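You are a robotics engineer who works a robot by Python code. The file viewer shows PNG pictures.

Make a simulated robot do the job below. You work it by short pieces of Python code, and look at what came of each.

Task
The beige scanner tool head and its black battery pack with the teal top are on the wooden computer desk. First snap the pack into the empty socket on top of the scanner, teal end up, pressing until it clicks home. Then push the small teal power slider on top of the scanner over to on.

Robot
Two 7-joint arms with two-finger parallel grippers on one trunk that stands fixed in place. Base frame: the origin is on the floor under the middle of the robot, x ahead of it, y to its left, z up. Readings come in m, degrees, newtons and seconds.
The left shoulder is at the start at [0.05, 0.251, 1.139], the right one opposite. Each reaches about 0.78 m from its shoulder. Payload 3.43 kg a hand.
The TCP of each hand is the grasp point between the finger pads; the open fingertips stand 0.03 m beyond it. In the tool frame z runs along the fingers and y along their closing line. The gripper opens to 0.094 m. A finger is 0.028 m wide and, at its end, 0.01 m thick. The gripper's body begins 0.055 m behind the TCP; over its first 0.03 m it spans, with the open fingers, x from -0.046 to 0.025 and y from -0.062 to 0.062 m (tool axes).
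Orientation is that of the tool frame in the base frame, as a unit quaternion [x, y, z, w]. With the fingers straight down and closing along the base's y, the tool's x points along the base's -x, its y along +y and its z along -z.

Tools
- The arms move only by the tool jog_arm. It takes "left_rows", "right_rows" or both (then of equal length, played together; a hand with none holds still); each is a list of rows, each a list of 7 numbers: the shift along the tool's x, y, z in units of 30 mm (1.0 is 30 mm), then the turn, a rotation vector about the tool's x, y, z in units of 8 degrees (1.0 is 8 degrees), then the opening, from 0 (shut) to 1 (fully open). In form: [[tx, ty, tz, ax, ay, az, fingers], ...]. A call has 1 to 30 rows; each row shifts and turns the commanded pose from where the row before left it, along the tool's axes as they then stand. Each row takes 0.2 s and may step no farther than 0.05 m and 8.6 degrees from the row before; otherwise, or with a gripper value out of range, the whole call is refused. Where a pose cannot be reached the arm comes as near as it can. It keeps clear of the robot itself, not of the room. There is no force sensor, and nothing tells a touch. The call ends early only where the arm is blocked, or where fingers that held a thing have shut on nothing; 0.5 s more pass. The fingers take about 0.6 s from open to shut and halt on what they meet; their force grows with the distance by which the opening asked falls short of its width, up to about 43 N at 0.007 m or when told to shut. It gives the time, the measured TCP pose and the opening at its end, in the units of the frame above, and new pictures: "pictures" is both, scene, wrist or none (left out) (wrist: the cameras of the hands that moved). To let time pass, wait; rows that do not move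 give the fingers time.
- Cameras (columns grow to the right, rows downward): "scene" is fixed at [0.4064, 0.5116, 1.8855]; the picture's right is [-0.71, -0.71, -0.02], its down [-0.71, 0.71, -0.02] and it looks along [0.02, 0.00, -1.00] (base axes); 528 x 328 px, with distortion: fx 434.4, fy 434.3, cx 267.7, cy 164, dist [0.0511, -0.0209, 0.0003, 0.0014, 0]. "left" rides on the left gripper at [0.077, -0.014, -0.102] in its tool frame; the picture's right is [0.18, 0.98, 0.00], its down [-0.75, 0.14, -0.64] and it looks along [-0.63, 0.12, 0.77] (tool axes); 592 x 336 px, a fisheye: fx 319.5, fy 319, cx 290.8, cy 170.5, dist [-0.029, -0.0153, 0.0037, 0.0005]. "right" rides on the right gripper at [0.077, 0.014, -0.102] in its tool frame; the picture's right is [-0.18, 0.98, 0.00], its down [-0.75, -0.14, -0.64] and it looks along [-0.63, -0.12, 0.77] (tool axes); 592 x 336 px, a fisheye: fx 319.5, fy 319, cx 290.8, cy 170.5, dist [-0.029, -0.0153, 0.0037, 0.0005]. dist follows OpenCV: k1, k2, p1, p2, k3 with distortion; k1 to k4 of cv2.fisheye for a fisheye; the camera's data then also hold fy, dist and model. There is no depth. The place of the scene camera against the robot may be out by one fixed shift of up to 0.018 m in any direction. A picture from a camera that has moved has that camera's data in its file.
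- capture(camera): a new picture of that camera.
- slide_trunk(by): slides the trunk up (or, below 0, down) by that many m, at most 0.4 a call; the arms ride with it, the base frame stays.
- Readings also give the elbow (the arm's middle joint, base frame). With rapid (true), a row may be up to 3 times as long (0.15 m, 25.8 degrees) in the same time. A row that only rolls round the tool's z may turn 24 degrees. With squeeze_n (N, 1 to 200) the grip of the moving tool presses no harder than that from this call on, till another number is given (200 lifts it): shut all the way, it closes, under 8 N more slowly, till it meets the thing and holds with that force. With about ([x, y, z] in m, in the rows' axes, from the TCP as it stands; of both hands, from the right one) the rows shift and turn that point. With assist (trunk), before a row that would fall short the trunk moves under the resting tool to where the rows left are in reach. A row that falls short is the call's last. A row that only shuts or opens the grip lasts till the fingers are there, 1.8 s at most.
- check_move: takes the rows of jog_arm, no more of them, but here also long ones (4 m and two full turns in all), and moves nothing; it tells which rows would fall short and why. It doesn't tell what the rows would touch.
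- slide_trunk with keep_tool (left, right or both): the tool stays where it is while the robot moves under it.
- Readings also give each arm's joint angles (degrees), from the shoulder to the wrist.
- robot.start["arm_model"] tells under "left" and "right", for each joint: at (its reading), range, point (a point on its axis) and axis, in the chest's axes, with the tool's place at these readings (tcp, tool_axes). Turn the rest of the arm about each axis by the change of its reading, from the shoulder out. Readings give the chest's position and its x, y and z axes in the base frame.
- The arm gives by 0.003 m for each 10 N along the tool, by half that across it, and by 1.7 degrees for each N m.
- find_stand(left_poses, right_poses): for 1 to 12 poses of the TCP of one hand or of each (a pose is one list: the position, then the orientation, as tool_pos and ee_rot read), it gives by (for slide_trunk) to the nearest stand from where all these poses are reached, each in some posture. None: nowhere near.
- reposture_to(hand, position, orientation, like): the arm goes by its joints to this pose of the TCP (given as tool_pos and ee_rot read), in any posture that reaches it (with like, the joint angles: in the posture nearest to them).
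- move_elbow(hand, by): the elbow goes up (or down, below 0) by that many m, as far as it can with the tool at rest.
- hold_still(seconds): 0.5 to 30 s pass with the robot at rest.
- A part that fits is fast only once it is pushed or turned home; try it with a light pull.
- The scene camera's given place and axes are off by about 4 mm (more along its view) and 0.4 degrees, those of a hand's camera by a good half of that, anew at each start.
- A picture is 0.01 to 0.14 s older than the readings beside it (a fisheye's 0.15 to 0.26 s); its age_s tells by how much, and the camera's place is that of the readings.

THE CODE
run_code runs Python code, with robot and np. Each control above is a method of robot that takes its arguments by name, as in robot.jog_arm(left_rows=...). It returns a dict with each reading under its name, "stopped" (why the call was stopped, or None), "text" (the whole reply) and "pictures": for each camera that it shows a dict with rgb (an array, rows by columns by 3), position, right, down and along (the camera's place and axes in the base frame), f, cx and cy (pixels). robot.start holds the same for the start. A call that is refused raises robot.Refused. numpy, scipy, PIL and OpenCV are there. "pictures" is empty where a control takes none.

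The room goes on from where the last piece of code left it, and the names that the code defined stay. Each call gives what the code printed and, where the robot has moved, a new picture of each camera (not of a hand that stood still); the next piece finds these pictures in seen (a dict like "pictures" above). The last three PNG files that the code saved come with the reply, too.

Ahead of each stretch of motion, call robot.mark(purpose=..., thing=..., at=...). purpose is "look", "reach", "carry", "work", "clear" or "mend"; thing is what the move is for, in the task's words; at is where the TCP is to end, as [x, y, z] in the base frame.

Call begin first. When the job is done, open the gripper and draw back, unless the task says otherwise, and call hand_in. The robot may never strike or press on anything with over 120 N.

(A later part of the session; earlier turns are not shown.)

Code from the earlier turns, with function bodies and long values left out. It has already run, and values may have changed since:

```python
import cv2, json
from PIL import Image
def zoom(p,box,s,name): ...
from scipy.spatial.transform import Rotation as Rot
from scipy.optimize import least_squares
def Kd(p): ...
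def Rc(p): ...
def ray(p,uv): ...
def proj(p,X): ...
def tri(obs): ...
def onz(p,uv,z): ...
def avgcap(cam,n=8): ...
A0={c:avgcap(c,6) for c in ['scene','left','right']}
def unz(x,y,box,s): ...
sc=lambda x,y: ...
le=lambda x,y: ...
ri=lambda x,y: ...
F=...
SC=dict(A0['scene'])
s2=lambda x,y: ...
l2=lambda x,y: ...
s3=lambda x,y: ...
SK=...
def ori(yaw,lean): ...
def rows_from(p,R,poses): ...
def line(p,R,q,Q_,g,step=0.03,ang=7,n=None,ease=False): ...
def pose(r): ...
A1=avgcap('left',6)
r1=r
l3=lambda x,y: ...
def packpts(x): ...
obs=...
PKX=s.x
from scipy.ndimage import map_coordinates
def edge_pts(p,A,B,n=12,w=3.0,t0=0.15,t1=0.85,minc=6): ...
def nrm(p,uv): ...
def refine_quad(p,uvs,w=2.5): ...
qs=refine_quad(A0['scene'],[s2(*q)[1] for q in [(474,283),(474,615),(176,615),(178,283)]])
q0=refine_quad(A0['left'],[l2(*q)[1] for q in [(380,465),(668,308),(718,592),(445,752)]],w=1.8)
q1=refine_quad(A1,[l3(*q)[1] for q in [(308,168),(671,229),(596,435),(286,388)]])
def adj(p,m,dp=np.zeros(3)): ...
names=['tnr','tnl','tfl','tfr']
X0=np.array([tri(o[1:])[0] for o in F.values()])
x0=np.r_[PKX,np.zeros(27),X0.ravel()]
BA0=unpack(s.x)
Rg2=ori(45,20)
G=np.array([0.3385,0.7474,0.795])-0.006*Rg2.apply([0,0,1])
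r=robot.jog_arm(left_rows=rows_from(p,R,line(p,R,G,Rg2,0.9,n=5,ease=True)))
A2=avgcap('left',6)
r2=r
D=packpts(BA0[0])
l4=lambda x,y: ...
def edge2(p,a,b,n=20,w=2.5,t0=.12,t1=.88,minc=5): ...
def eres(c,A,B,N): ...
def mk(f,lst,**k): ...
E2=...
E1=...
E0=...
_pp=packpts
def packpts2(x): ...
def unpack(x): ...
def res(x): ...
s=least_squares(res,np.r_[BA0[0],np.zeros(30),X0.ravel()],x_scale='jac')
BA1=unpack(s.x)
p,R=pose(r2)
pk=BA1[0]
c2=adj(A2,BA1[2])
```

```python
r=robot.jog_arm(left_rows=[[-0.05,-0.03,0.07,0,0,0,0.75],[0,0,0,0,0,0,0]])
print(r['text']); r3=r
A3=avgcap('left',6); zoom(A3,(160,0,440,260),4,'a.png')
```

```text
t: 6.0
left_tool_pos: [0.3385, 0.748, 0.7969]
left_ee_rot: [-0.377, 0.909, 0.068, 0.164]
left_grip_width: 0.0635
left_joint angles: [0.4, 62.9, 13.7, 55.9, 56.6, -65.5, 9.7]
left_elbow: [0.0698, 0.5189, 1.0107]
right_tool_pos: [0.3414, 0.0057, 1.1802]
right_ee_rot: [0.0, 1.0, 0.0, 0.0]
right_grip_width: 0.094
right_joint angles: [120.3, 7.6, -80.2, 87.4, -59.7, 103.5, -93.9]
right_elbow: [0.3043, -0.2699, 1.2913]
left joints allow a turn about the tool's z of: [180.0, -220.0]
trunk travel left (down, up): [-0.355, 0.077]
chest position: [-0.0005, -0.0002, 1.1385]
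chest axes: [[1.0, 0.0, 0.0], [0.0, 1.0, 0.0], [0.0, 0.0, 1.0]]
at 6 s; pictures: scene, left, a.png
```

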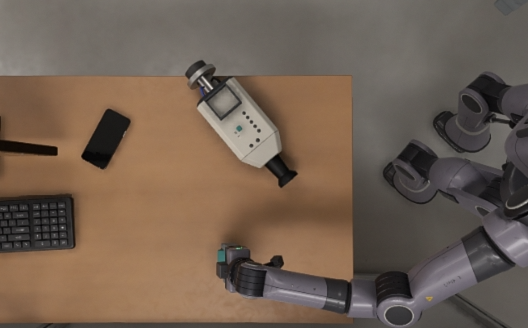

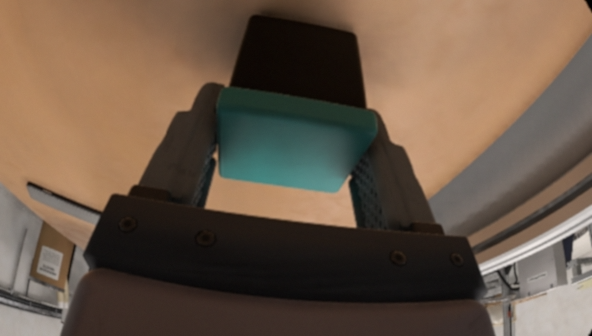

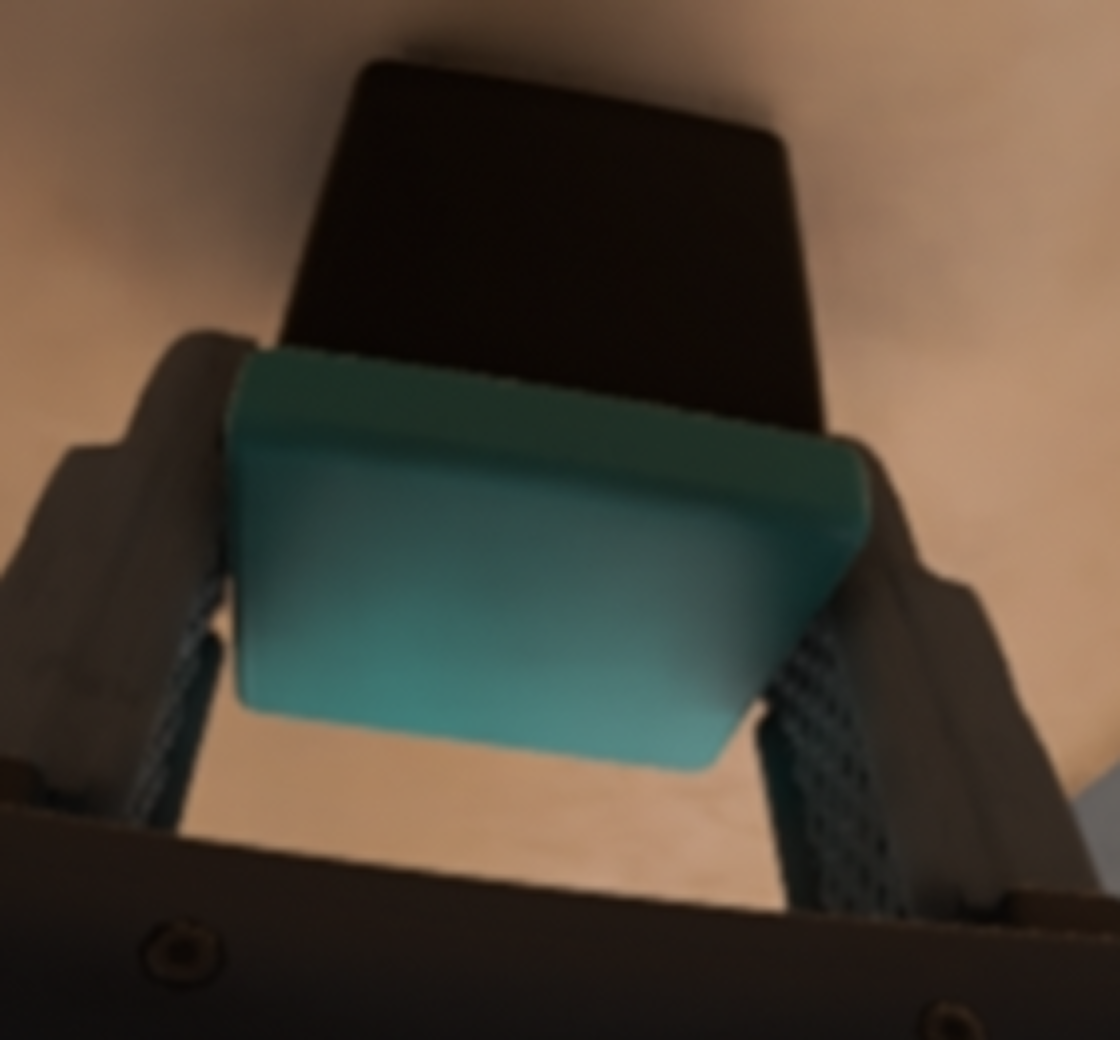

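```python
rr=robot.capture(camera='left'); print({k:v for k,v in rr.items() if k!='pictures'})
print(A3['position'],A2['position'])
p,R=pose(r3); c3=adj(A3,BA1[2])
o,d=ray(c3,unz(258,340,(160,0),4)); o=R.inv().apply(o-p); d=R.inv().apply(d); print(o+d*(0.03-o[2])/d[2])
# socket from the start views
ms,ml,mr,dp=BA1[1:5]
cs=adj(A0['scene'],ms);c0=adj(A0['left'],ml,dp[0]);cr=adj(A0['right'],mr,dp[2])
cm=lambda p_: cs if p_ is SC else c0 if p_ is A0['left'] else cr
Q=[]
for o in SK:
    X,e=tri([(cm(a),b) for a,b in o]);Q.append(X);print(X,e)
Q=np.array(Q);print(Q.mean(0),[np.linalg.norm(Q[i]-Q[(i+1)%4]) for i in range(4)])
d=BA1[5][0]-BA1[5][2];print(np.degrees(np.arctan2(d[1],d[0])))
```

```text
{'stopped': None, 'text': 'taken', 'taken': ''}
[0.2727 0.6605 0.8668] [0.2708 0.6614 0.8692]
[ 0.013  -0.0336  0.03  ]
[0.5877 0.449  0.8451] [0.0013, 0.0024, 0.0036]
[0.594  0.5136 0.8461] [0.0011, 0.001, 0.0002]
[0.6535 0.5095 0.8479] [0.0014, 0.0014]
[0.6461 0.445  0.8493] [0.0008, 0.0008]
[0.6203 0.4793 0.8471] [np.float64(0.06490288860156485), np.float64(0.05963790453462682), np.float64(0.06491300769804538), np.float64(0.05876664432358488)]
-4.703761880201934
at 6 s; pictures: none, as the robot has not moved
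```

```python
A3b=avgcap('left',8)
def br(p,g=0.5): return (255*(p['rgb']/255.)**g).astype(np.uint8)
print(np.abs(A3b['rgb'].astype(int)-A3['rgb']).max(),A3b['position'])
zoom(br(A3b),(160,60,440,240),4,'a.png'); zoom(br(A2),(160,60,440,240),4,'b.png')
S3=avgcap('scene',6); zoom(br(S3,.7),(200,230,270,300),12,'c.png')
```

```text
4 [0.2727 0.6605 0.8668]
at 6 s; pictures: a.png, b.png, c.png
```

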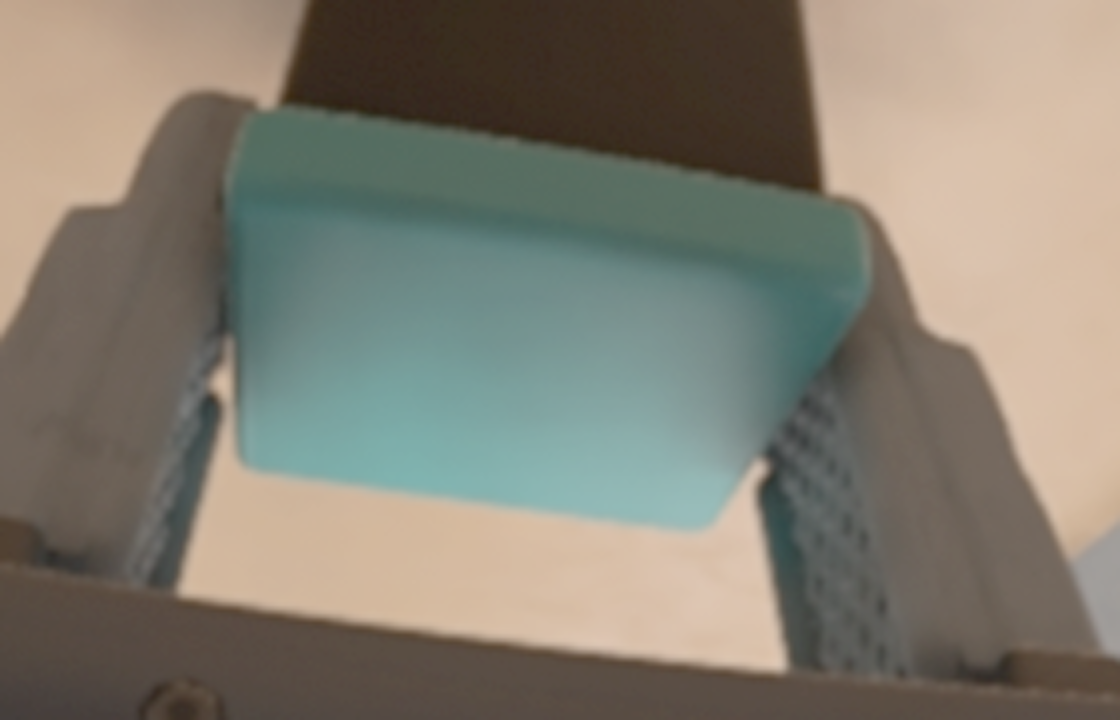

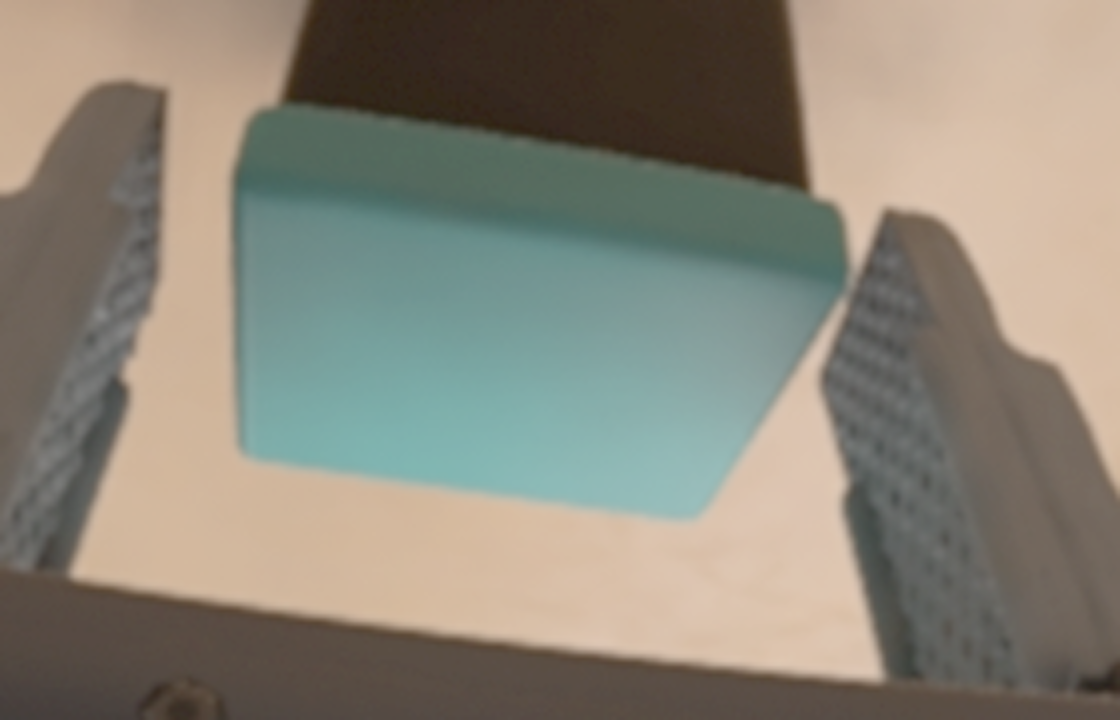

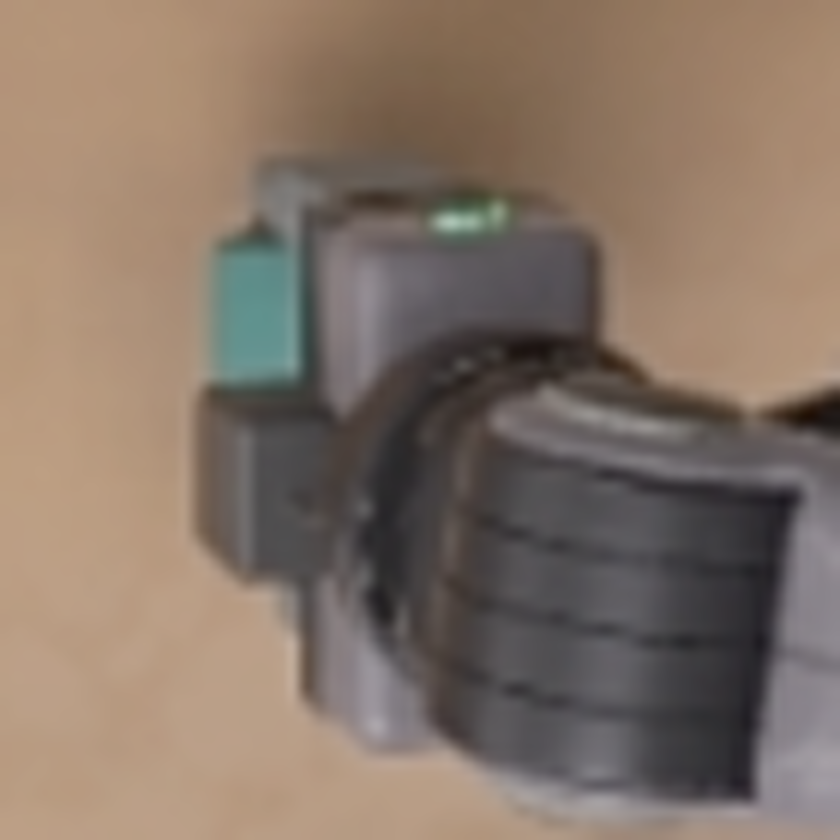

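```python
r=robot.hold_still(seconds=0.5); print(r['left_grip_width'],r['left_tool_pos'],r['left_ee_rot']); r3=r
p,R=pose(r2)
for uv in ((887,208),(925,320),(960,450),(1000,590),(1025,680),(165,92),(115,190),(90,300),(50,400),(5,520)):
    o,d=ray(c2,unz(*uv,(160,60),4)); o=R.inv().apply(o-p); d=R.inv().apply(d); print(uv,o+d*(0.0125-o[0])/d[0])
for uv in ((820,378),(850,480),(843,497),(880,675),(160,275),(133,355),(128,395),(72,575)):
    o,d=ray(c2,unz(*uv,(160,60),4)); o=R.inv().apply(o-p); d=R.inv().apply(d); print(uv,o+d*(-0.014-o[0])/d[0])
```

```text
0.0635 [0.3385, 0.748, 0.7968] [-0.377, 0.909, 0.068, 0.164]
(887, 208) [0.0125 0.0428 0.0295]
(925, 320) [0.0125 0.0409 0.0048]
(960, 450) [ 0.0125  0.0385 -0.0169]
(1000, 590) [ 0.0125  0.0372 -0.0349]
(1025, 680) [ 0.0125  0.0366 -0.0446]
(165, 92) [ 0.0125 -0.0436  0.0282]
(115, 190) [ 0.0125 -0.0431  0.005 ]
(90, 300) [ 0.0125 -0.0403 -0.014 ]
(50, 400) [ 0.0125 -0.0399 -0.0279]
(5, 520) [ 0.0125 -0.0395 -0.0414]
(820, 378) [-0.014   0.0428  0.0295]
(850, 480) [-0.014   0.0428  0.0091]
(843, 497) [-0.014   0.0411  0.0058]
(880, 675) [-0.014   0.0399 -0.0217]
(160, 275) [-0.014  -0.0436  0.0301]
(133, 355) [-0.014  -0.043   0.0131]
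(128, 395) [-0.014  -0.0418  0.0058]
(72, 575) [-0.014  -0.041  -0.0219]
at 6 s; pictures: scene
```

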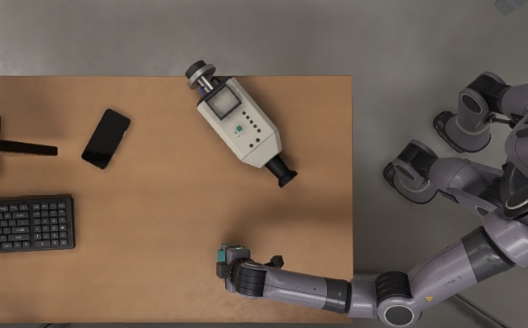

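```python
robot.mark(purpose='carry',thing='battery pack',at=[0.617,0.479,0.90])
p,R=pose(r3)
r=robot.jog_arm(left_rows=rows_from(p,R,line(p,R,p+[0,0,0.04],R,0,n=3,ease=True)))
print(r['left_grip_width'],r['left_tool_pos'],r['left_ee_rot'],r['stopped']); r4=r
A4=avgcap('left',6); zoom(br(A4,.7),(160,0,440,260),4,'a.png')
```

```text
0.0635 [0.3405, 0.748, 0.8378] [-0.377, 0.909, 0.068, 0.161] None
at 7 s; pictures: scene, left, a.png
```

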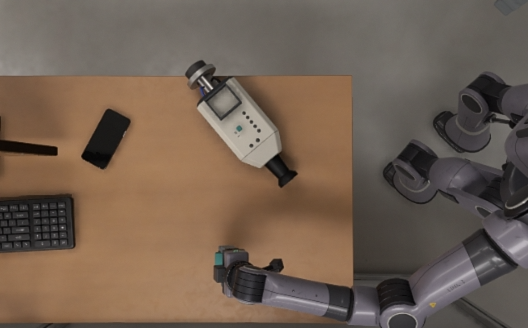

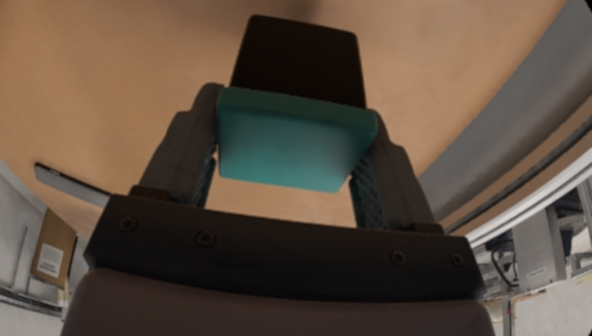

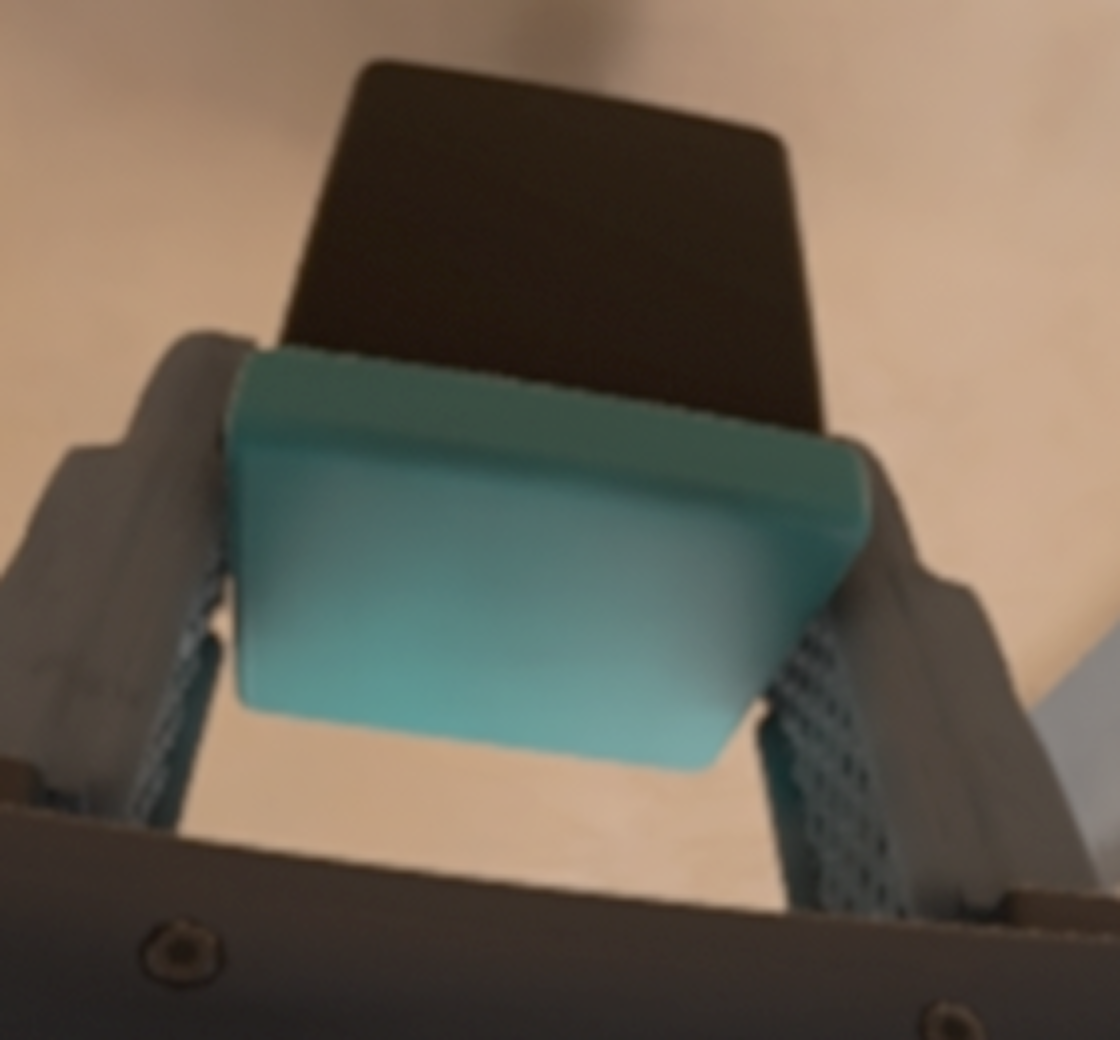

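```python
p,R=pose(r4)
camT=R.inv().apply(A4['position']-p); camR=R.inv().as_matrix()@Rc(A4); print(camT)
def camat(q,Q_):
    c=dict(A4); c['position']=np.array(q)+Q_.apply(camT); c['right'],c['down'],c['along']=(Q_.as_matrix()@camR).T; return c
im=cv2.resize(A4['rgb'],None,fx=2,fy=2)
for q,yw,col in (([0.54,0.56,0.94],0,(255,0,0)),([0.575,0.56,0.94],-3,(0,255,0)),([0.59,0.55,0.94],-5,(0,0,255)),([0.618,0.479,0.935],-5,(255,255,0))):
    c=camat(q,ori(yw,20)); u=proj(c,Q)*2
    cv2.polylines(im,[u.astype(np.int32)],True,col,1)
    for v in proj(c,BA1[5])*2: cv2.circle(im,tuple(int(a) for a in v),3,col,-1)
Image.fromarray(im).save('a.png')
```

```text
[ 0.0779 -0.0136 -0.1026]
at 7 s; pictures: a.png
```

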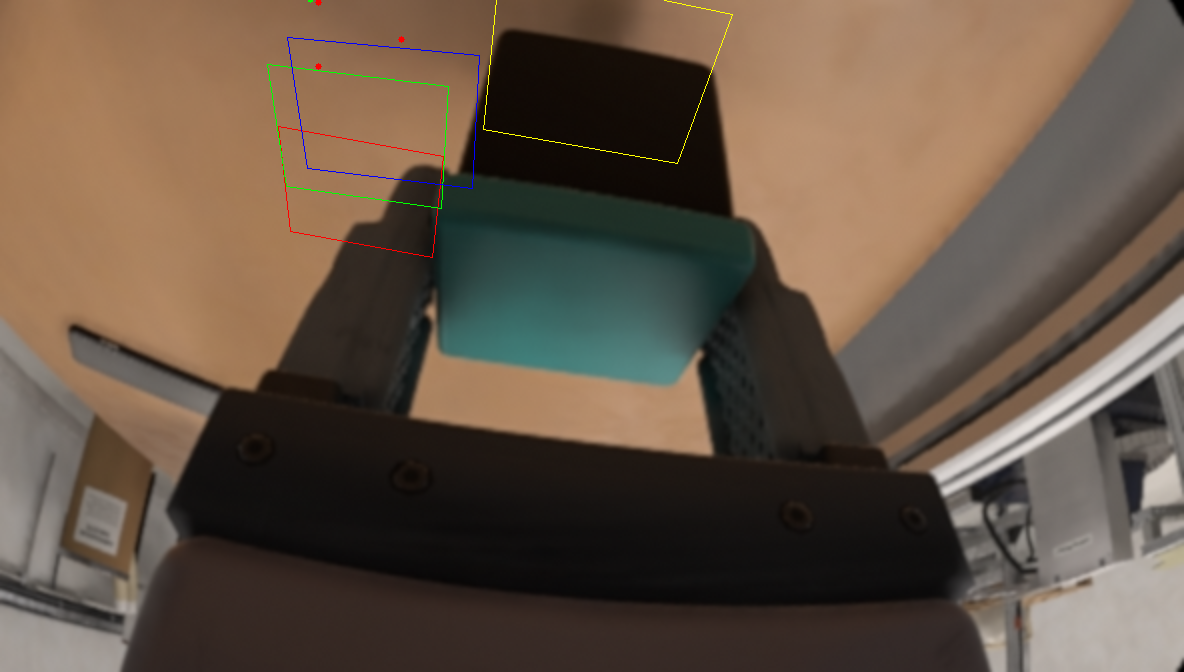

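```python
p,R=pose(r4); q=np.array([0.548,0.572,0.942]); Q_=ori(0,20)
W=line(p,R,q,Q_,0,n=10,ease=True)
W2=[]
for a,b,g in W:
    t=(a[0]-p[0])/(q[0]-p[0]); a=a.copy(); a[2]=p[2]+(q[2]-p[2])*(1-(1-t)**2); W2.append((a,b,g))
r=robot.jog_arm(left_rows=rows_from(p,R,W2))
print(r['text']); r5=r
A5=avgcap('left',8); zoom(br(A5,.8),(100,0,280,150),6,'a.png')
S5=avgcap('scene',6); B5=avgcap('right',6)
print(A5['position'],proj(adj(A5,BA1[2]),Q))
```

```text
t: 9.9
left_tool_pos: [0.5467, 0.5728, 0.9424]
left_ee_rot: [0.002, 0.985, 0.0, 0.173]
left_grip_width: 0.0635
left_joint angles: [55.3, 50.7, -19.0, 54.9, 51.8, -89.0, -16.2]
left_elbow: [0.2223, 0.4803, 1.0416]
right_tool_pos: [0.3415, 0.0059, 1.1801]
right_ee_rot: [0.0, 1.0, -0.001, 0.0]
right_grip_width: 0.094
right_joint angles: [120.3, 7.6, -80.2, 87.4, -59.7, 103.5, -93.9]
right_elbow: [0.3043, -0.2699, 1.2913]
left joints allow a turn about the tool's z of: [160.0, -230.0]
trunk travel left (down, up): [-0.355, 0.077]
chest position: [-0.0004, -0.0, 1.1385]
chest axes: [[1.0, 0.0, -0.0001], [0.0, 1.0, -0.0002], [0.0001, 0.0002, 1.0]]
[0.4381 0.5576 1.0126] [[124.9739  54.7711]
 [205.6825  68.1802]
 [202.7309 120.1318]
 [132.7166 108.0018]]
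at 10 s; pictures: scene, left, a.png
```

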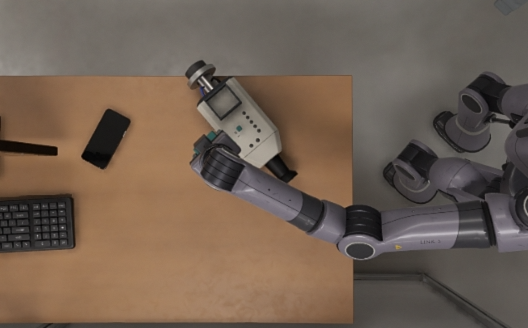

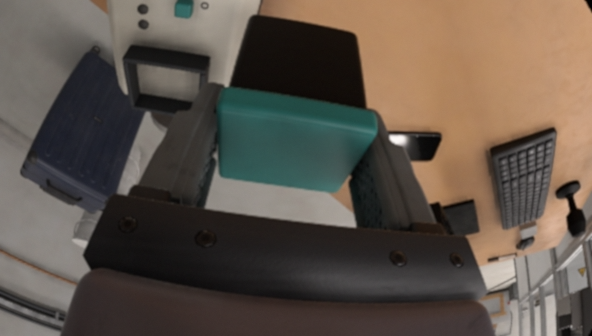

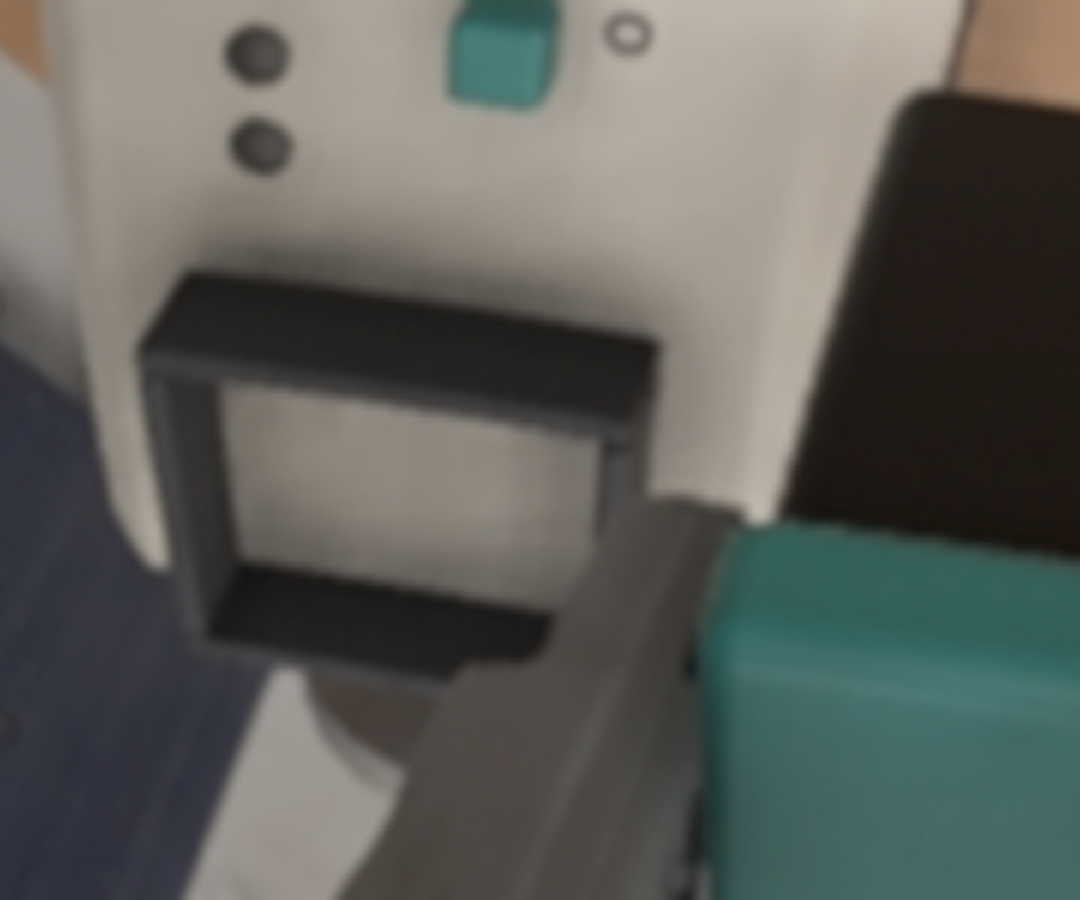

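```python
l5=lambda x,y:(A5,unz(x,y,(100,0),6))
def sockpts(x):
    cx,cy,z0,yaw,a,b,t,h=x
    Rz=Rot.from_euler('z',yaw,degrees=True).as_matrix(); f=lambda u,v,w: Rz@[u,v,w]+[cx,cy,z0]; D={}
    for n,(su,sv) in {'nr':(-1,-1),'nl':(-1,1),'fl':(1,1),'fr':(1,-1)}.items():
        D['T'+n]=f(su*a/2,sv*b/2,h);D['B'+n]=f(su*a/2,sv*b/2,0);D['t'+n]=f(su*(a/2-t),sv*(b/2-t),h);D['b'+n]=f(su*(a/2-t),sv*(b/2-t),0)
    return D
K5=mk(l5,[('Bnr','Bnl',(190,270),(662,342)),('Bnr','Tnr',(190,270),(138,348)),('Tnr','Tfr',(138,348),(168,565)),('tnr','tnl',(220,380),(598,440)),('bnr','bfr',(220,380),(240,560)),('bfr','bfl',(240,560),(555,615)),('tnl','tfl',(598,440),(593,550)),('Bnl','Bfl',(662,345),(647,495)),('Tfr','Tfl',(275,668),(310,674))],w=2)
K5+=mk(l5,[('Tnr','Tnl',(150,350),(630,421)),('tfr','tfl',(210,637),(450,679))],w=1.5,minc=3)
print([(a,b,len(N)) for a,b,N in K5])
Ks=mk(lambda x,y:(A0['scene'],unz(x,y,(190,70),12)),[('Bnr','Bnl',(625,398),(375,610)),('Tnl','Tfl',(365,605),(180,385)),('Tnr','Tfr',(622,385),(435,165)),('tnr','tnl',(590,380),(372,565)),('bfr','bfl',(428,195),(210,385)),('bnl','bfl',(372,565),(210,385)),('tnr','tfr',(590,380),(428,195))],w=1.0)
K0=mk(le,[('Bnr','Bnl',(232,755),(418,790)),('tnr','tnl',(240,795),(390,825)),('bnl','bfl',(390,825),(355,903)),('bfr','bfl',(207,877),(355,903)),('Tnl','Tfl',(425,825),(378,920))],w=1.5)
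E4=mk(lambda x,y:(A4,unz(x,y,(160,0),4)),[('tfl','tfr',(712,773),(240,706)),('tfr','tnr',(237,700),(231,600)),('tnl','tfl',(870,535),(712,773)),('cnr','cnl',(250,345),(860,445)),('bnr','bnl',(365,55),(784,130)),('bnr','unr',(360,65),(279,342)),('bnl','unl',(786,140),(825,432))],w=2.5)
def inhand(pk,h):
    x=pk.copy(); x[:4]=0; D=packpts2(x); Rh=(ori(0,20).inv()*Rot.from_rotvec(np.radians(h[3:])))
    return {k:Rh.apply(v)+h[:3] for k,v in D.items()},Rh
def unpack(x): return x[:9],x[9:15],x[15:21],x[21:27],x[27:42].reshape(5,3),x[42:60].reshape(-1,3),x[60:68],x[68:74]
p4,R4=pose(r4)
def res(x,vb=False):
    pk,ms,ml,mr,dp,X,sk,h=unpack(x); D=packpts2(pk); Ds=sockpts(sk); Dh={k:R4.apply(v)+p4 for k,v in inhand(pk,h)[0].items()}
    cs=adj(A0['scene'],ms);c0=adj(A0['left'],ml,dp[0]);c1=adj(A1,ml,dp[1]);cr=adj(A0['right'],mr,dp[2]);c2=adj(A2,ml,dp[3]);c5=adj(A5,ml,dp[4]);c4=adj(A4,ml)
    o=[(proj(cs,np.array([D[n] for n in names]))-qs).ravel()/.3]
    for c,E,M in((c0,E0,D),(c1,E1,D),(c2,E2,D),(c5,K5,Ds),(cs,Ks,Ds),(c0,K0,Ds),(c4,E4,Dh)):
        for a,b,N in E:
            e=eres(c,M[a],M[b],N); o.append(e/(0.4*np.sqrt(len(N)/2)))
            if vb: print(a,b,round(e.mean(),2),round(e.std(),2),end=' | ')
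        if vb: print()
    for j,c in enumerate((cs,c0,cr)): o.append((proj(c,X)-np.array([f[j][1] for f in F.values()])).ravel()/0.5)
    o.append((proj(c5,X[[0,5]])-np.array([l5(261,147)[1],l5(498,70)[1]])).ravel()/0.6)
    o+= [ms[:3]/0.009,ms[3:]/0.35,ml[:3]/0.002,ml[3:]/0.25,mr[:3]/0.002,mr[3:]/0.25,dp.ravel()/0.001,[h[1]/0.0005]]
    return np.concatenate(o)
x0=np.r_[BA1[0],np.zeros(33),BA1[5].ravel(),[0.62,0.479,0.83,-5,0.059,0.065,0.004,0.018],[0,0,0.003,0,0,0]]
s=least_squares(res,x0,x_scale='jac'); BA2=unpack(s.x)
for a in BA2: print(a)
print(s.cost); res(s.x,True); print(np.sqrt(np.diag(np.linalg.inv(s.jac.T@s.jac)))[60:])
zoom(br(B5,.8),(480,40,592,180),7,'a.png')
```

```text
[('Bnr', 'Bnl', 20), ('Bnr', 'Tnr', 20), ('Tnr', 'Tfr', 20), ('tnr', 'tnl', 20), ('bnr', 'bfr', 20), ('bfr', 'bfl', 20), ('tnl', 'tfl', 20), ('Bnl', 'Bfl', 20), ('Tfr', 'Tfl', 20), ('Tnr', 'Tnl', 18), ('tfr', 'tfl', 17)]
[ 0.3396  0.7487  0.7976 44.8117  0.0506  0.058   0.0114  0.0022  0.0657]
[-0.0013 -0.0067  0.01    0.1716 -0.0879  0.0142]
[ 0.0005 -0.0001 -0.002  -0.0212  0.1729  0.0912]
[-0.001  -0.0002  0.0007 -0.0037 -0.227  -0.0483]
[[-0.0002 -0.      0.0005]
 [ 0.      0.0003 -0.0015]
 [ 0.     -0.0002 -0.0002]
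 [ 0.0001 -0.0005  0.0009]
 [-0.0001  0.0006  0.0004]]
[[0.5683 0.4613 0.8308]
 [0.5403 0.4636 0.8309]
 [0.5127 0.4658 0.8313]
 [0.4979 0.4839 0.8318]
 [0.5    0.504  0.831 ]
 [0.5497 0.496  0.8385]]
[ 0.621   0.4775  0.832  -5.317   0.0606  0.0664  0.0037  0.016 ]
[ 0.0004  0.     -0.0003  0.0641  0.3189  0.4725]
39.134987993095834
tnr tnl -0.42 0.02 | tnl tfl 0.1 0.08 | tfl tfr -0.08 0.06 | tfr tnr 0.16 0.18 | bnr bnl 0.14 0.03 | bnr bfr -0.1 0.12 | bnl unl 0.45 0.05 | bfr ufr -0.15 0.06 | 
tnr tnl -0.34 0.17 | tnl tfl -0.34 0.13 | tfl tfr -0.27 0.14 | tfr tnr -0.25 0.18 | cnr cnl -0.14 0.21 | bnr bnl 0.23 0.08 | bnr unr -0.09 0.05 | bnl unl 0.18 0.09 | 
tnr tnl 0.41 0.25 | tnl tfl 0.2 0.58 | tfl tfr 0.25 0.1 | tfr tnr 0.16 0.11 | cnr cnl 0.02 0.17 | bnr bnl -0.23 0.15 | bnr unr 0.08 0.23 | bnl unl -0.12 0.09 | 
Bnr Bnl -0.31 0.09 | Bnr Tnr -0.2 0.05 | Tnr Tfr 0.09 0.09 | tnr tnl 0.03 0.1 | bnr bfr 0.16 0.07 | bfr bfl -0.17 0.08 | tnl tfl 0.21 0.08 | Bnl Bfl -0.17 0.13 | Tfr Tfl -0.02 0.1 | Tnr Tnl 0.18 0.09 | tfr tfl -0.04 0.09 | 
Bnr Bnl -0.02 0.07 | Tnl Tfl -0.2 0.09 | Tnr Tfr 0.26 0.1 | tnr tnl 0.1 0.09 | bfr bfl 0.06 0.08 | bnl bfl 0.19 0.05 | tnr tfr -0.37 0.06 | 
Bnr Bnl 0.22 0.1 | tnr tnl -0.36 0.14 | bnl bfl -0.44 0.2 | bfr bfl 0.33 0.1 | Tnl Tfl 0.33 0.16 | 
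tfl tfr 0.08 0.12 | tfr tnr 0.04 0.19 | tnl tfl -0.06 1.04 | cnr cnl 0.04 0.2 | bnr bnl 0.03 0.08 | bnr unr 0.09 0.07 | bnl unl -0.01 0.17 | 
[0.0018 0.0011 0.0024 0.4406 0.0005 0.0005 0.0002 0.0003 0.0014 0.0005
 0.0019 0.3591 0.2407 0.4269]
at 10 s; pictures: a.png
```

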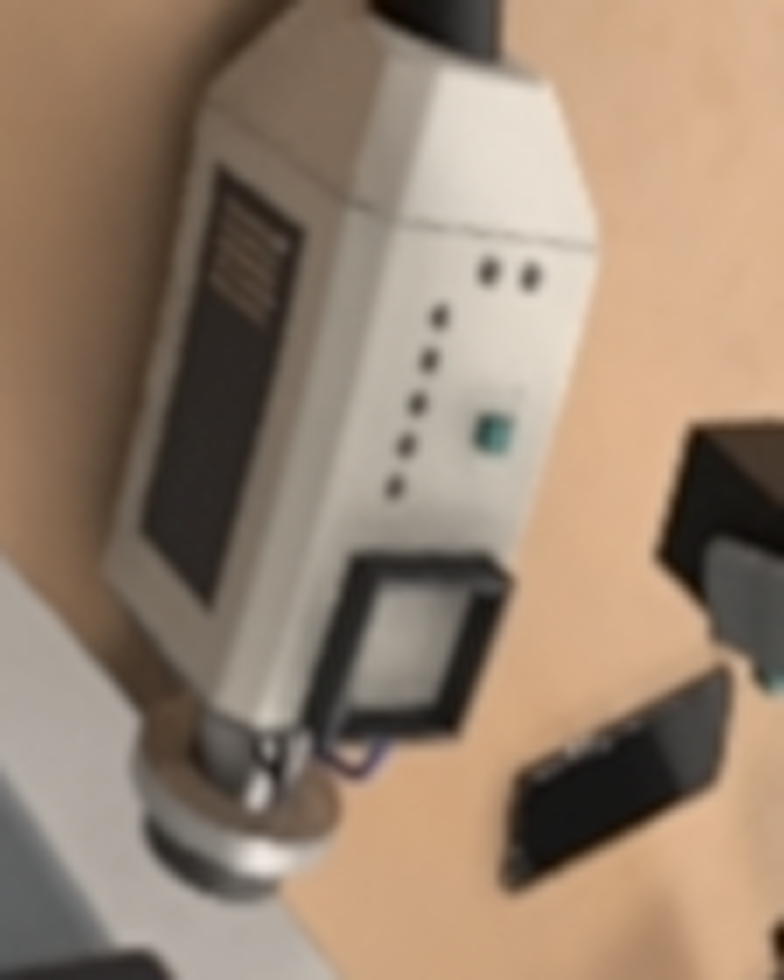

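```python
pk,ms,ml,mr,dp,XF,sk,h=BA2
Dh,Rh=inhand(pk,h); Rt=Rot.from_euler('z',-5.1,degrees=True)*Rh.inv()
botT=np.mean([Dh['b'+n] for n in('nr','nl','fl','fr')],0)
q=np.array([sk[0],sk[1],0.859])-Rt.apply(botT)
p,R=pose(r5)
W=line(p,R,q,Rt,0,n=6,ease=True); W2=[]
for a,b,g in W:
    t=(a[0]-p[0])/(q[0]-p[0]); a=a.copy(); a[2]=p[2]+(q[2]-p[2])*t**2; W2.append((a,b,g))
r=robot.jog_arm(left_rows=rows_from(p,R,W2)); r6=r
print(q,Rt.as_quat(),r['text'])
A6=avgcap('left',8); B6=avgcap('right',6)
def draw(im,c,D,edges,box,s,col):
    for a,b in edges:
        u=(proj(c,D[a]+np.outer(np.linspace(0,1,12),D[b]-D[a]))-box[:2]+.5)*s-.5
        cv2.polylines(im,[(u*16).astype(np.int32)],False,col,1,cv2.LINE_AA,4)
cyc=lambda k:[(k+a,k+b) for a,b in(('nr','nl'),('nl','fl'),('fl','fr'),('fr','nr'))]
def crop(im,box,s): return cv2.resize(np.ascontiguousarray(im[box[1]:box[3],box[0]:box[2]]),None,fx=s,fy=s,interpolation=cv2.INTER_CUBIC)
box=np.array([190,0,430,140]); im=crop(br(A6,.6),box,5); draw(im,adj(A6,ml),sockpts(sk),cyc('T')+cyc('t'),box,5,(255,255,0)); Image.fromarray(im).save('a.png')
p,R=pose(r6); box=np.array([500,80,592,180]); im=crop(br(B6,.6),box,9); draw(im,adj(B6,mr),sockpts(sk),cyc('T'),box,9,(255,255,0)); draw(im,adj(B6,mr),{k:R.apply(v)+p for k,v in Dh.items()},cyc('b')+cyc('t'),box,9,(255,0,0)); Image.fromarray(im).save('b.png')
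zoom(br(A6,.6),(190,0,430,140),5,'c.png')
```

```text
[0.6214 0.4774 0.9246] [ 0.0478  0.9832 -0.0091  0.1762] t: 11.6
left_tool_pos: [0.6217, 0.4776, 0.9244]
left_ee_rot: [0.048, 0.983, -0.008, 0.175]
left_grip_width: 0.0635
left_joint angles: [64.4, 35.9, -25.6, 44.0, 45.0, -84.3, -15.7]
left_elbow: [0.2785, 0.418, 1.0489]
right_tool_pos: [0.3416, 0.0059, 1.1801]
right_ee_rot: [0.0, 1.0, -0.001, 0.0]
right_grip_width: 0.094
right_joint angles: [120.3, 7.6, -80.2, 87.4, -59.7, 103.5, -93.9]
right_elbow: [0.3043, -0.2699, 1.2913]
left joints allow a turn about the tool's z of: [160.0, -200.0]
trunk travel left (down, up): [-0.355, 0.077]
chest position: [-0.0004, -0.0, 1.1385]
chest axes: [[1.0, 0.0, -0.0002], [0.0, 1.0, -0.0002], [0.0002, 0.0002, 1.0]]
at 12 s; pictures: scene, left, a.png, b.png, c.png
```

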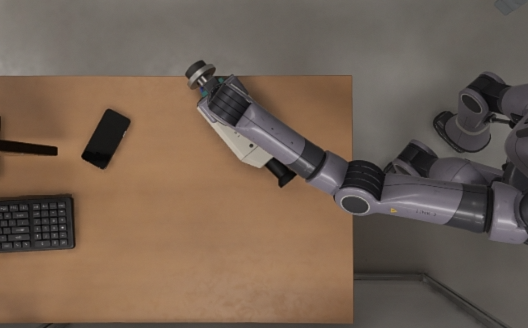

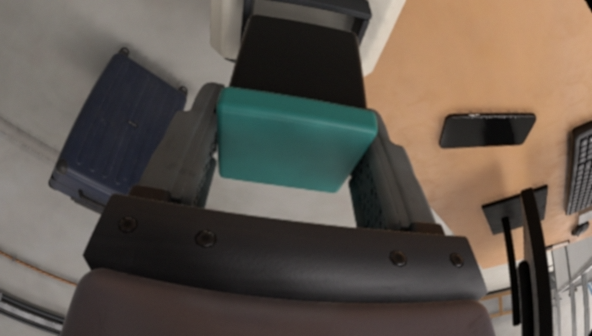

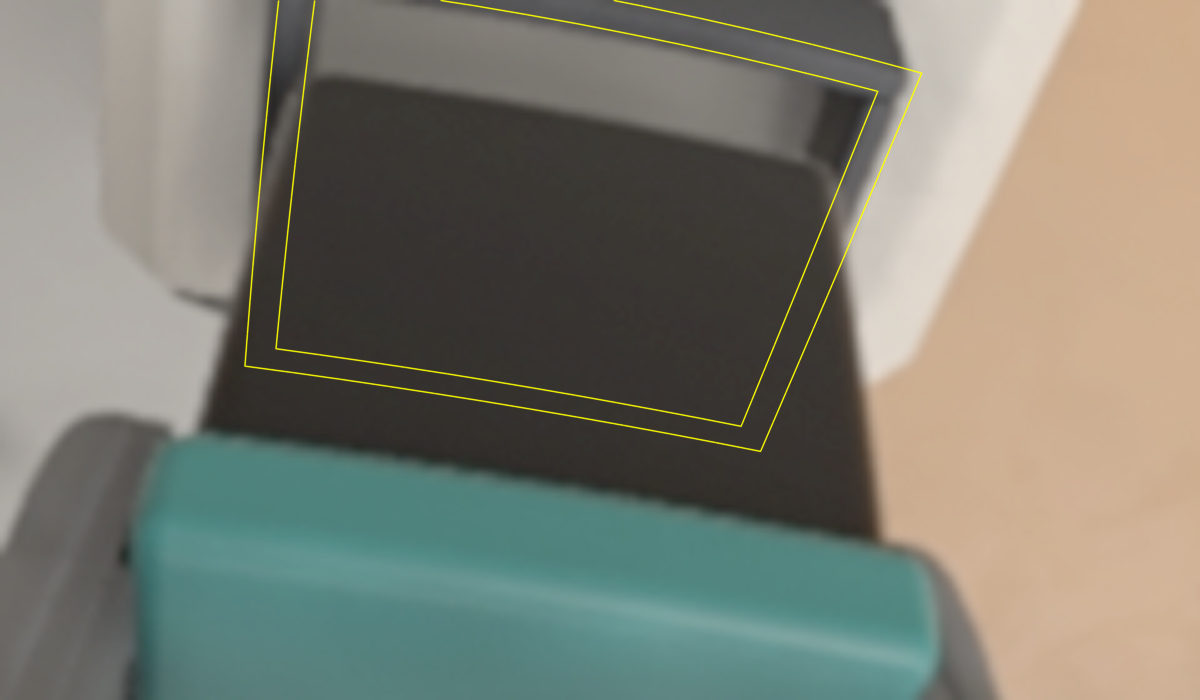

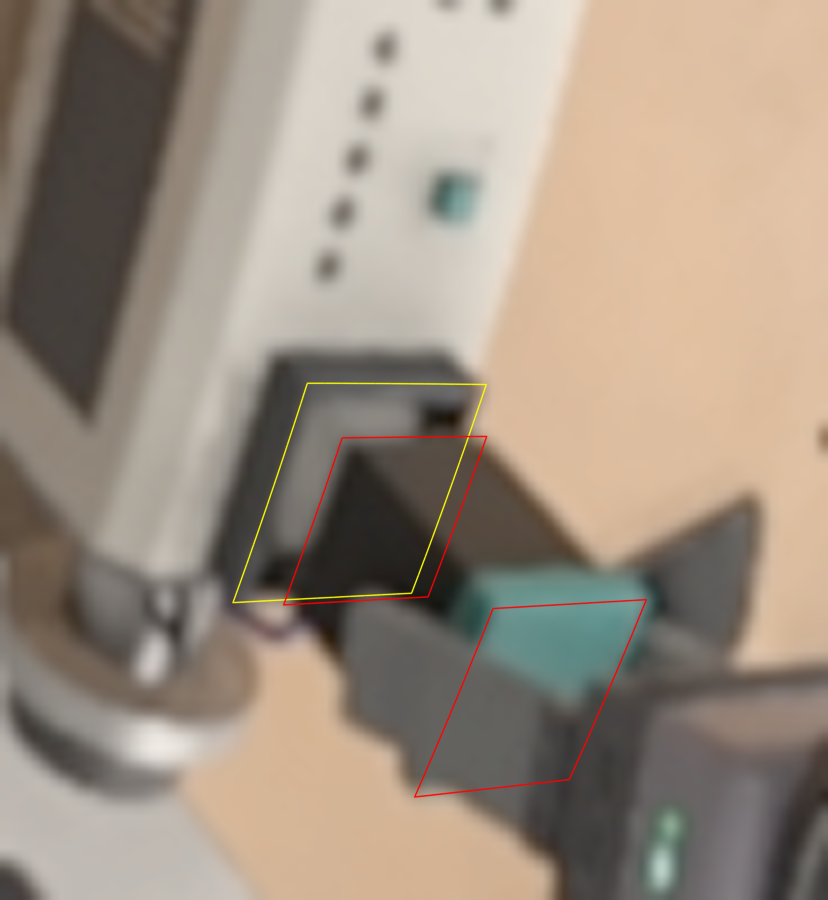

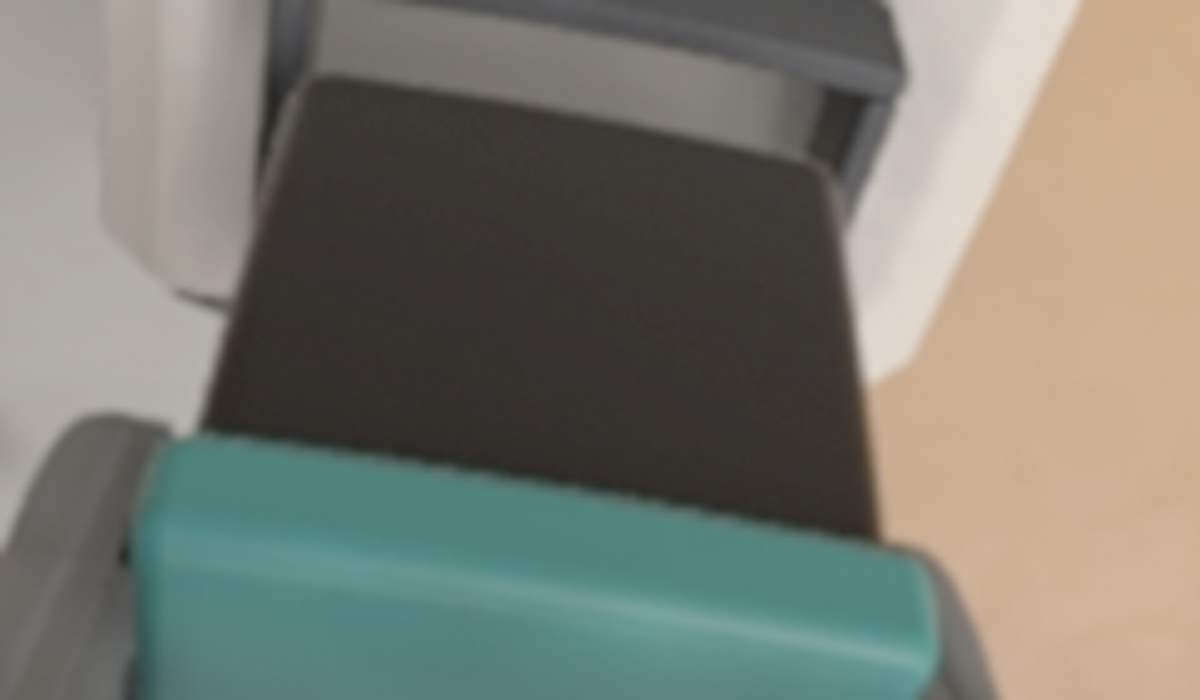

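```python
K6=mk(lambda x,y:(A6,unz(x,y,(190,0),5)),[('tnr','tnl',(420,8),(820,86)),('Tnl','Tfl',(908,80),(848,225)),('Tnl','Bnl',(908,78),(888,10)),('Tnr','Tfr',(268,10),(256,190)),('bnl','bfl',(822,90),(803,155)),('bnr','bfr',(320,8),(312,70))],w=2)
KR=mk(lambda x,y:(B5,unz(x,y,(480,40),7)),[('Bnr','Bnl',(352,555),(485,556)),('Bnr','Bfr',(352,555),(305,722)),('tnr','tfr',(383,588),(345,712)),('bnl','bfl',(468,592),(432,705)),('bfr','bfl',(345,712),(432,705)),('tnr','tnl',(383,588),(468,592)),('Tnl','Tfl',(512,582),(460,738)),('Tfr','Tfl',(395,742),(460,738))],w=1.3)
ER=mk(lambda x,y:(B6,unz(x,y,(500,80),9)),[('bnr','bfr',(353,443),(305,555)),('bnr','bnl',(360,443),(415,443)),('bnl','unl',(485,448),(595,565)),('bnr','unr',(357,450),(462,575)),('cnr','cnl',(475,568),(590,566))],w=1.5)
print([(a,b,len(N)) for a,b,N in K6+KR+ER])
p6,R6=pose(r6); res0=res
def res2(x,vb=False):
    pk,ms,ml,mr,dp,X,sk,h=unpack(x); d6=x[74:77]; dr=x[77:80]; Ds=sockpts(sk); Dh={k:R6.apply(v)+p6+d6 for k,v in inhand(pk,h)[0].items()}
    o=[res0(x),d6/0.001,dr/0.0005]
    for c,E,M in((adj(A6,ml,d6),K6,Ds),(adj(B5,mr,dp[2]+dr),KR,Ds),(adj(B6,mr,dp[2]+dr),ER,Dh)):
        for a,b,N in E:
            e=eres(c,M[a],M[b],N); o.append(e/(0.35*np.sqrt(len(N)/2)))
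            if vb: print(a,b,round(e.mean(),2),round(e.std(),2),end=' | ')
        if vb: print()
    return np.concatenate(o)
s=least_squares(res2,np.r_[s.x[:74],np.zeros(6)],x_scale='jac'); BA3=unpack(s.x); xBA=s.x
for a in BA3: print(a)
print(s.x[74:],s.cost); res2(s.x,True)
pk,ms,ml,mr,dp,XF,sk,h=BA3; d6=s.x[74:77]
Dh,Rh=inhand(pk,h); botT=np.mean([Dh['b'+n] for n in('nr','nl','fl','fr')],0)
print('socket floor - pack bottom',sk[:3]-(R6.apply(botT)+p6+d6),(R6*Rh).as_euler('xyz',degrees=True),sk[3])
```

```text
[('tnr', 'tnl', 20), ('Tnl', 'Tfl', 20), ('Tnl', 'Bnl', 20), ('Tnr', 'Tfr', 20), ('bnl', 'bfl', 20), ('bnr', 'bfr', 20), ('Bnr', 'Bnl', 20), ('Bnr', 'Bfr', 17), ('tnr', 'tfr', 20), ('bnl', 'bfl', 20), ('bfr', 'bfl', 20), ('tnr', 'tnl', 20), ('Tnl', 'Tfl', 20), ('Tfr', 'Tfl', 20), ('bnr', 'bfr', 20), ('bnr', 'bnl', 20), ('bnl', 'unl', 20), ('bnr', 'unr', 20), ('cnr', 'cnl', 20)]
[ 0.3393  0.7481  0.7975 44.7811  0.0505  0.0579  0.0114  0.0022  0.0656]
[-0.0012 -0.0064  0.01    0.199  -0.0693 -0.014 ]
[ 0.0007 -0.0004 -0.0022  0.022   0.1146  0.0992]
[-0.0016 -0.0002  0.0004 -0.0612 -0.2044 -0.1446]
[[-0.0001 -0.0001  0.0006]
 [ 0.0001  0.0003 -0.0015]
 [-0.0001 -0.0004 -0.0001]
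 [ 0.0002 -0.0006  0.0009]
 [ 0.0004  0.0003  0.0001]]
[[0.5681 0.461  0.8304]
 [0.5401 0.4632 0.8306]
 [0.5124 0.4655 0.831 ]
 [0.4976 0.4835 0.8315]
 [0.4997 0.5036 0.8307]
 [0.5495 0.4958 0.8381]]
[ 0.621   0.4771  0.8316 -5.1549  0.0605  0.0665  0.0038  0.0157]
[ 0.001   0.     -0.0003 -0.1815  0.2762  0.1144]
[-0.0006  0.0005  0.0001 -0.0002  0.0001 -0.    ] 56.009417849243626
tnr tnl 0.08 0.12 | Tnl Tfl -0.09 0.21 | Tnl Bnl -0.18 0.06 | Tnr Tfr 0.2 0.11 | bnl bfl -0.03 0.13 | bnr bfr -0.24 0.12 | 
Bnr Bnl 0.11 0.05 | Bnr Bfr -0.31 0.09 | tnr tfr 0.33 0.06 | bnl bfl -0.33 0.04 | bfr bfl 0.25 0.11 | tnr tnl -0.49 0.12 | Tnl Tfl 0.32 0.02 | Tfr Tfl -0.39 0.16 | 
bnr bfr -0.14 0.05 | bnr bnl 0.38 0.12 | bnl unl 0.54 0.05 | bnr unr -0.27 0.04 | cnr cnl 0.01 0.11 | 
socket floor - pack bottom [ 0.0011 -0.001  -0.0273] [-0.1201  0.0905 -5.4661] -5.154857592285001
at 12 s; pictures: none, as the robot has not moved
```

```python
p,R=pose(r6); Rt=Rot.from_euler('z',0.3,degrees=True)*R
robot.mark(purpose='carry',thing='battery pack',at=(p+[0.0008,-0.001,-0.026]).tolist())
W=[(p+[0.0008,-0.001,-dz],Rt,0) for dz in (0.004,0.008,0.012,0.016,0.020,0.023)]
r=robot.jog_arm(left_rows=rows_from(p,R,W)); r7=r; cmd=W[-1][0]
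print(cmd,r['left_tool_pos'],r['left_ee_rot'],r['left_grip_width'],r['stopped'])
A7=avgcap('left',8); B7=avgcap('right',6)
box=np.array([190,0,430,140]); im=crop(br(A7,.6),box,5); draw(im,adj(A7,ml,d6),sockpts(sk),cyc('T')+cyc('t')+cyc('B')[:1],box,5,(255,255,0)); Image.fromarray(im).save('a.png')
zoom(br(A7,.6),(190,0,430,140),5,'c.png')
```

```text
[0.6225 0.4766 0.9014] [0.6217, 0.4761, 0.9153] [0.042, 0.983, -0.01, 0.179] 0.0635 None
at 13 s; pictures: scene, left, a.png, c.png
```

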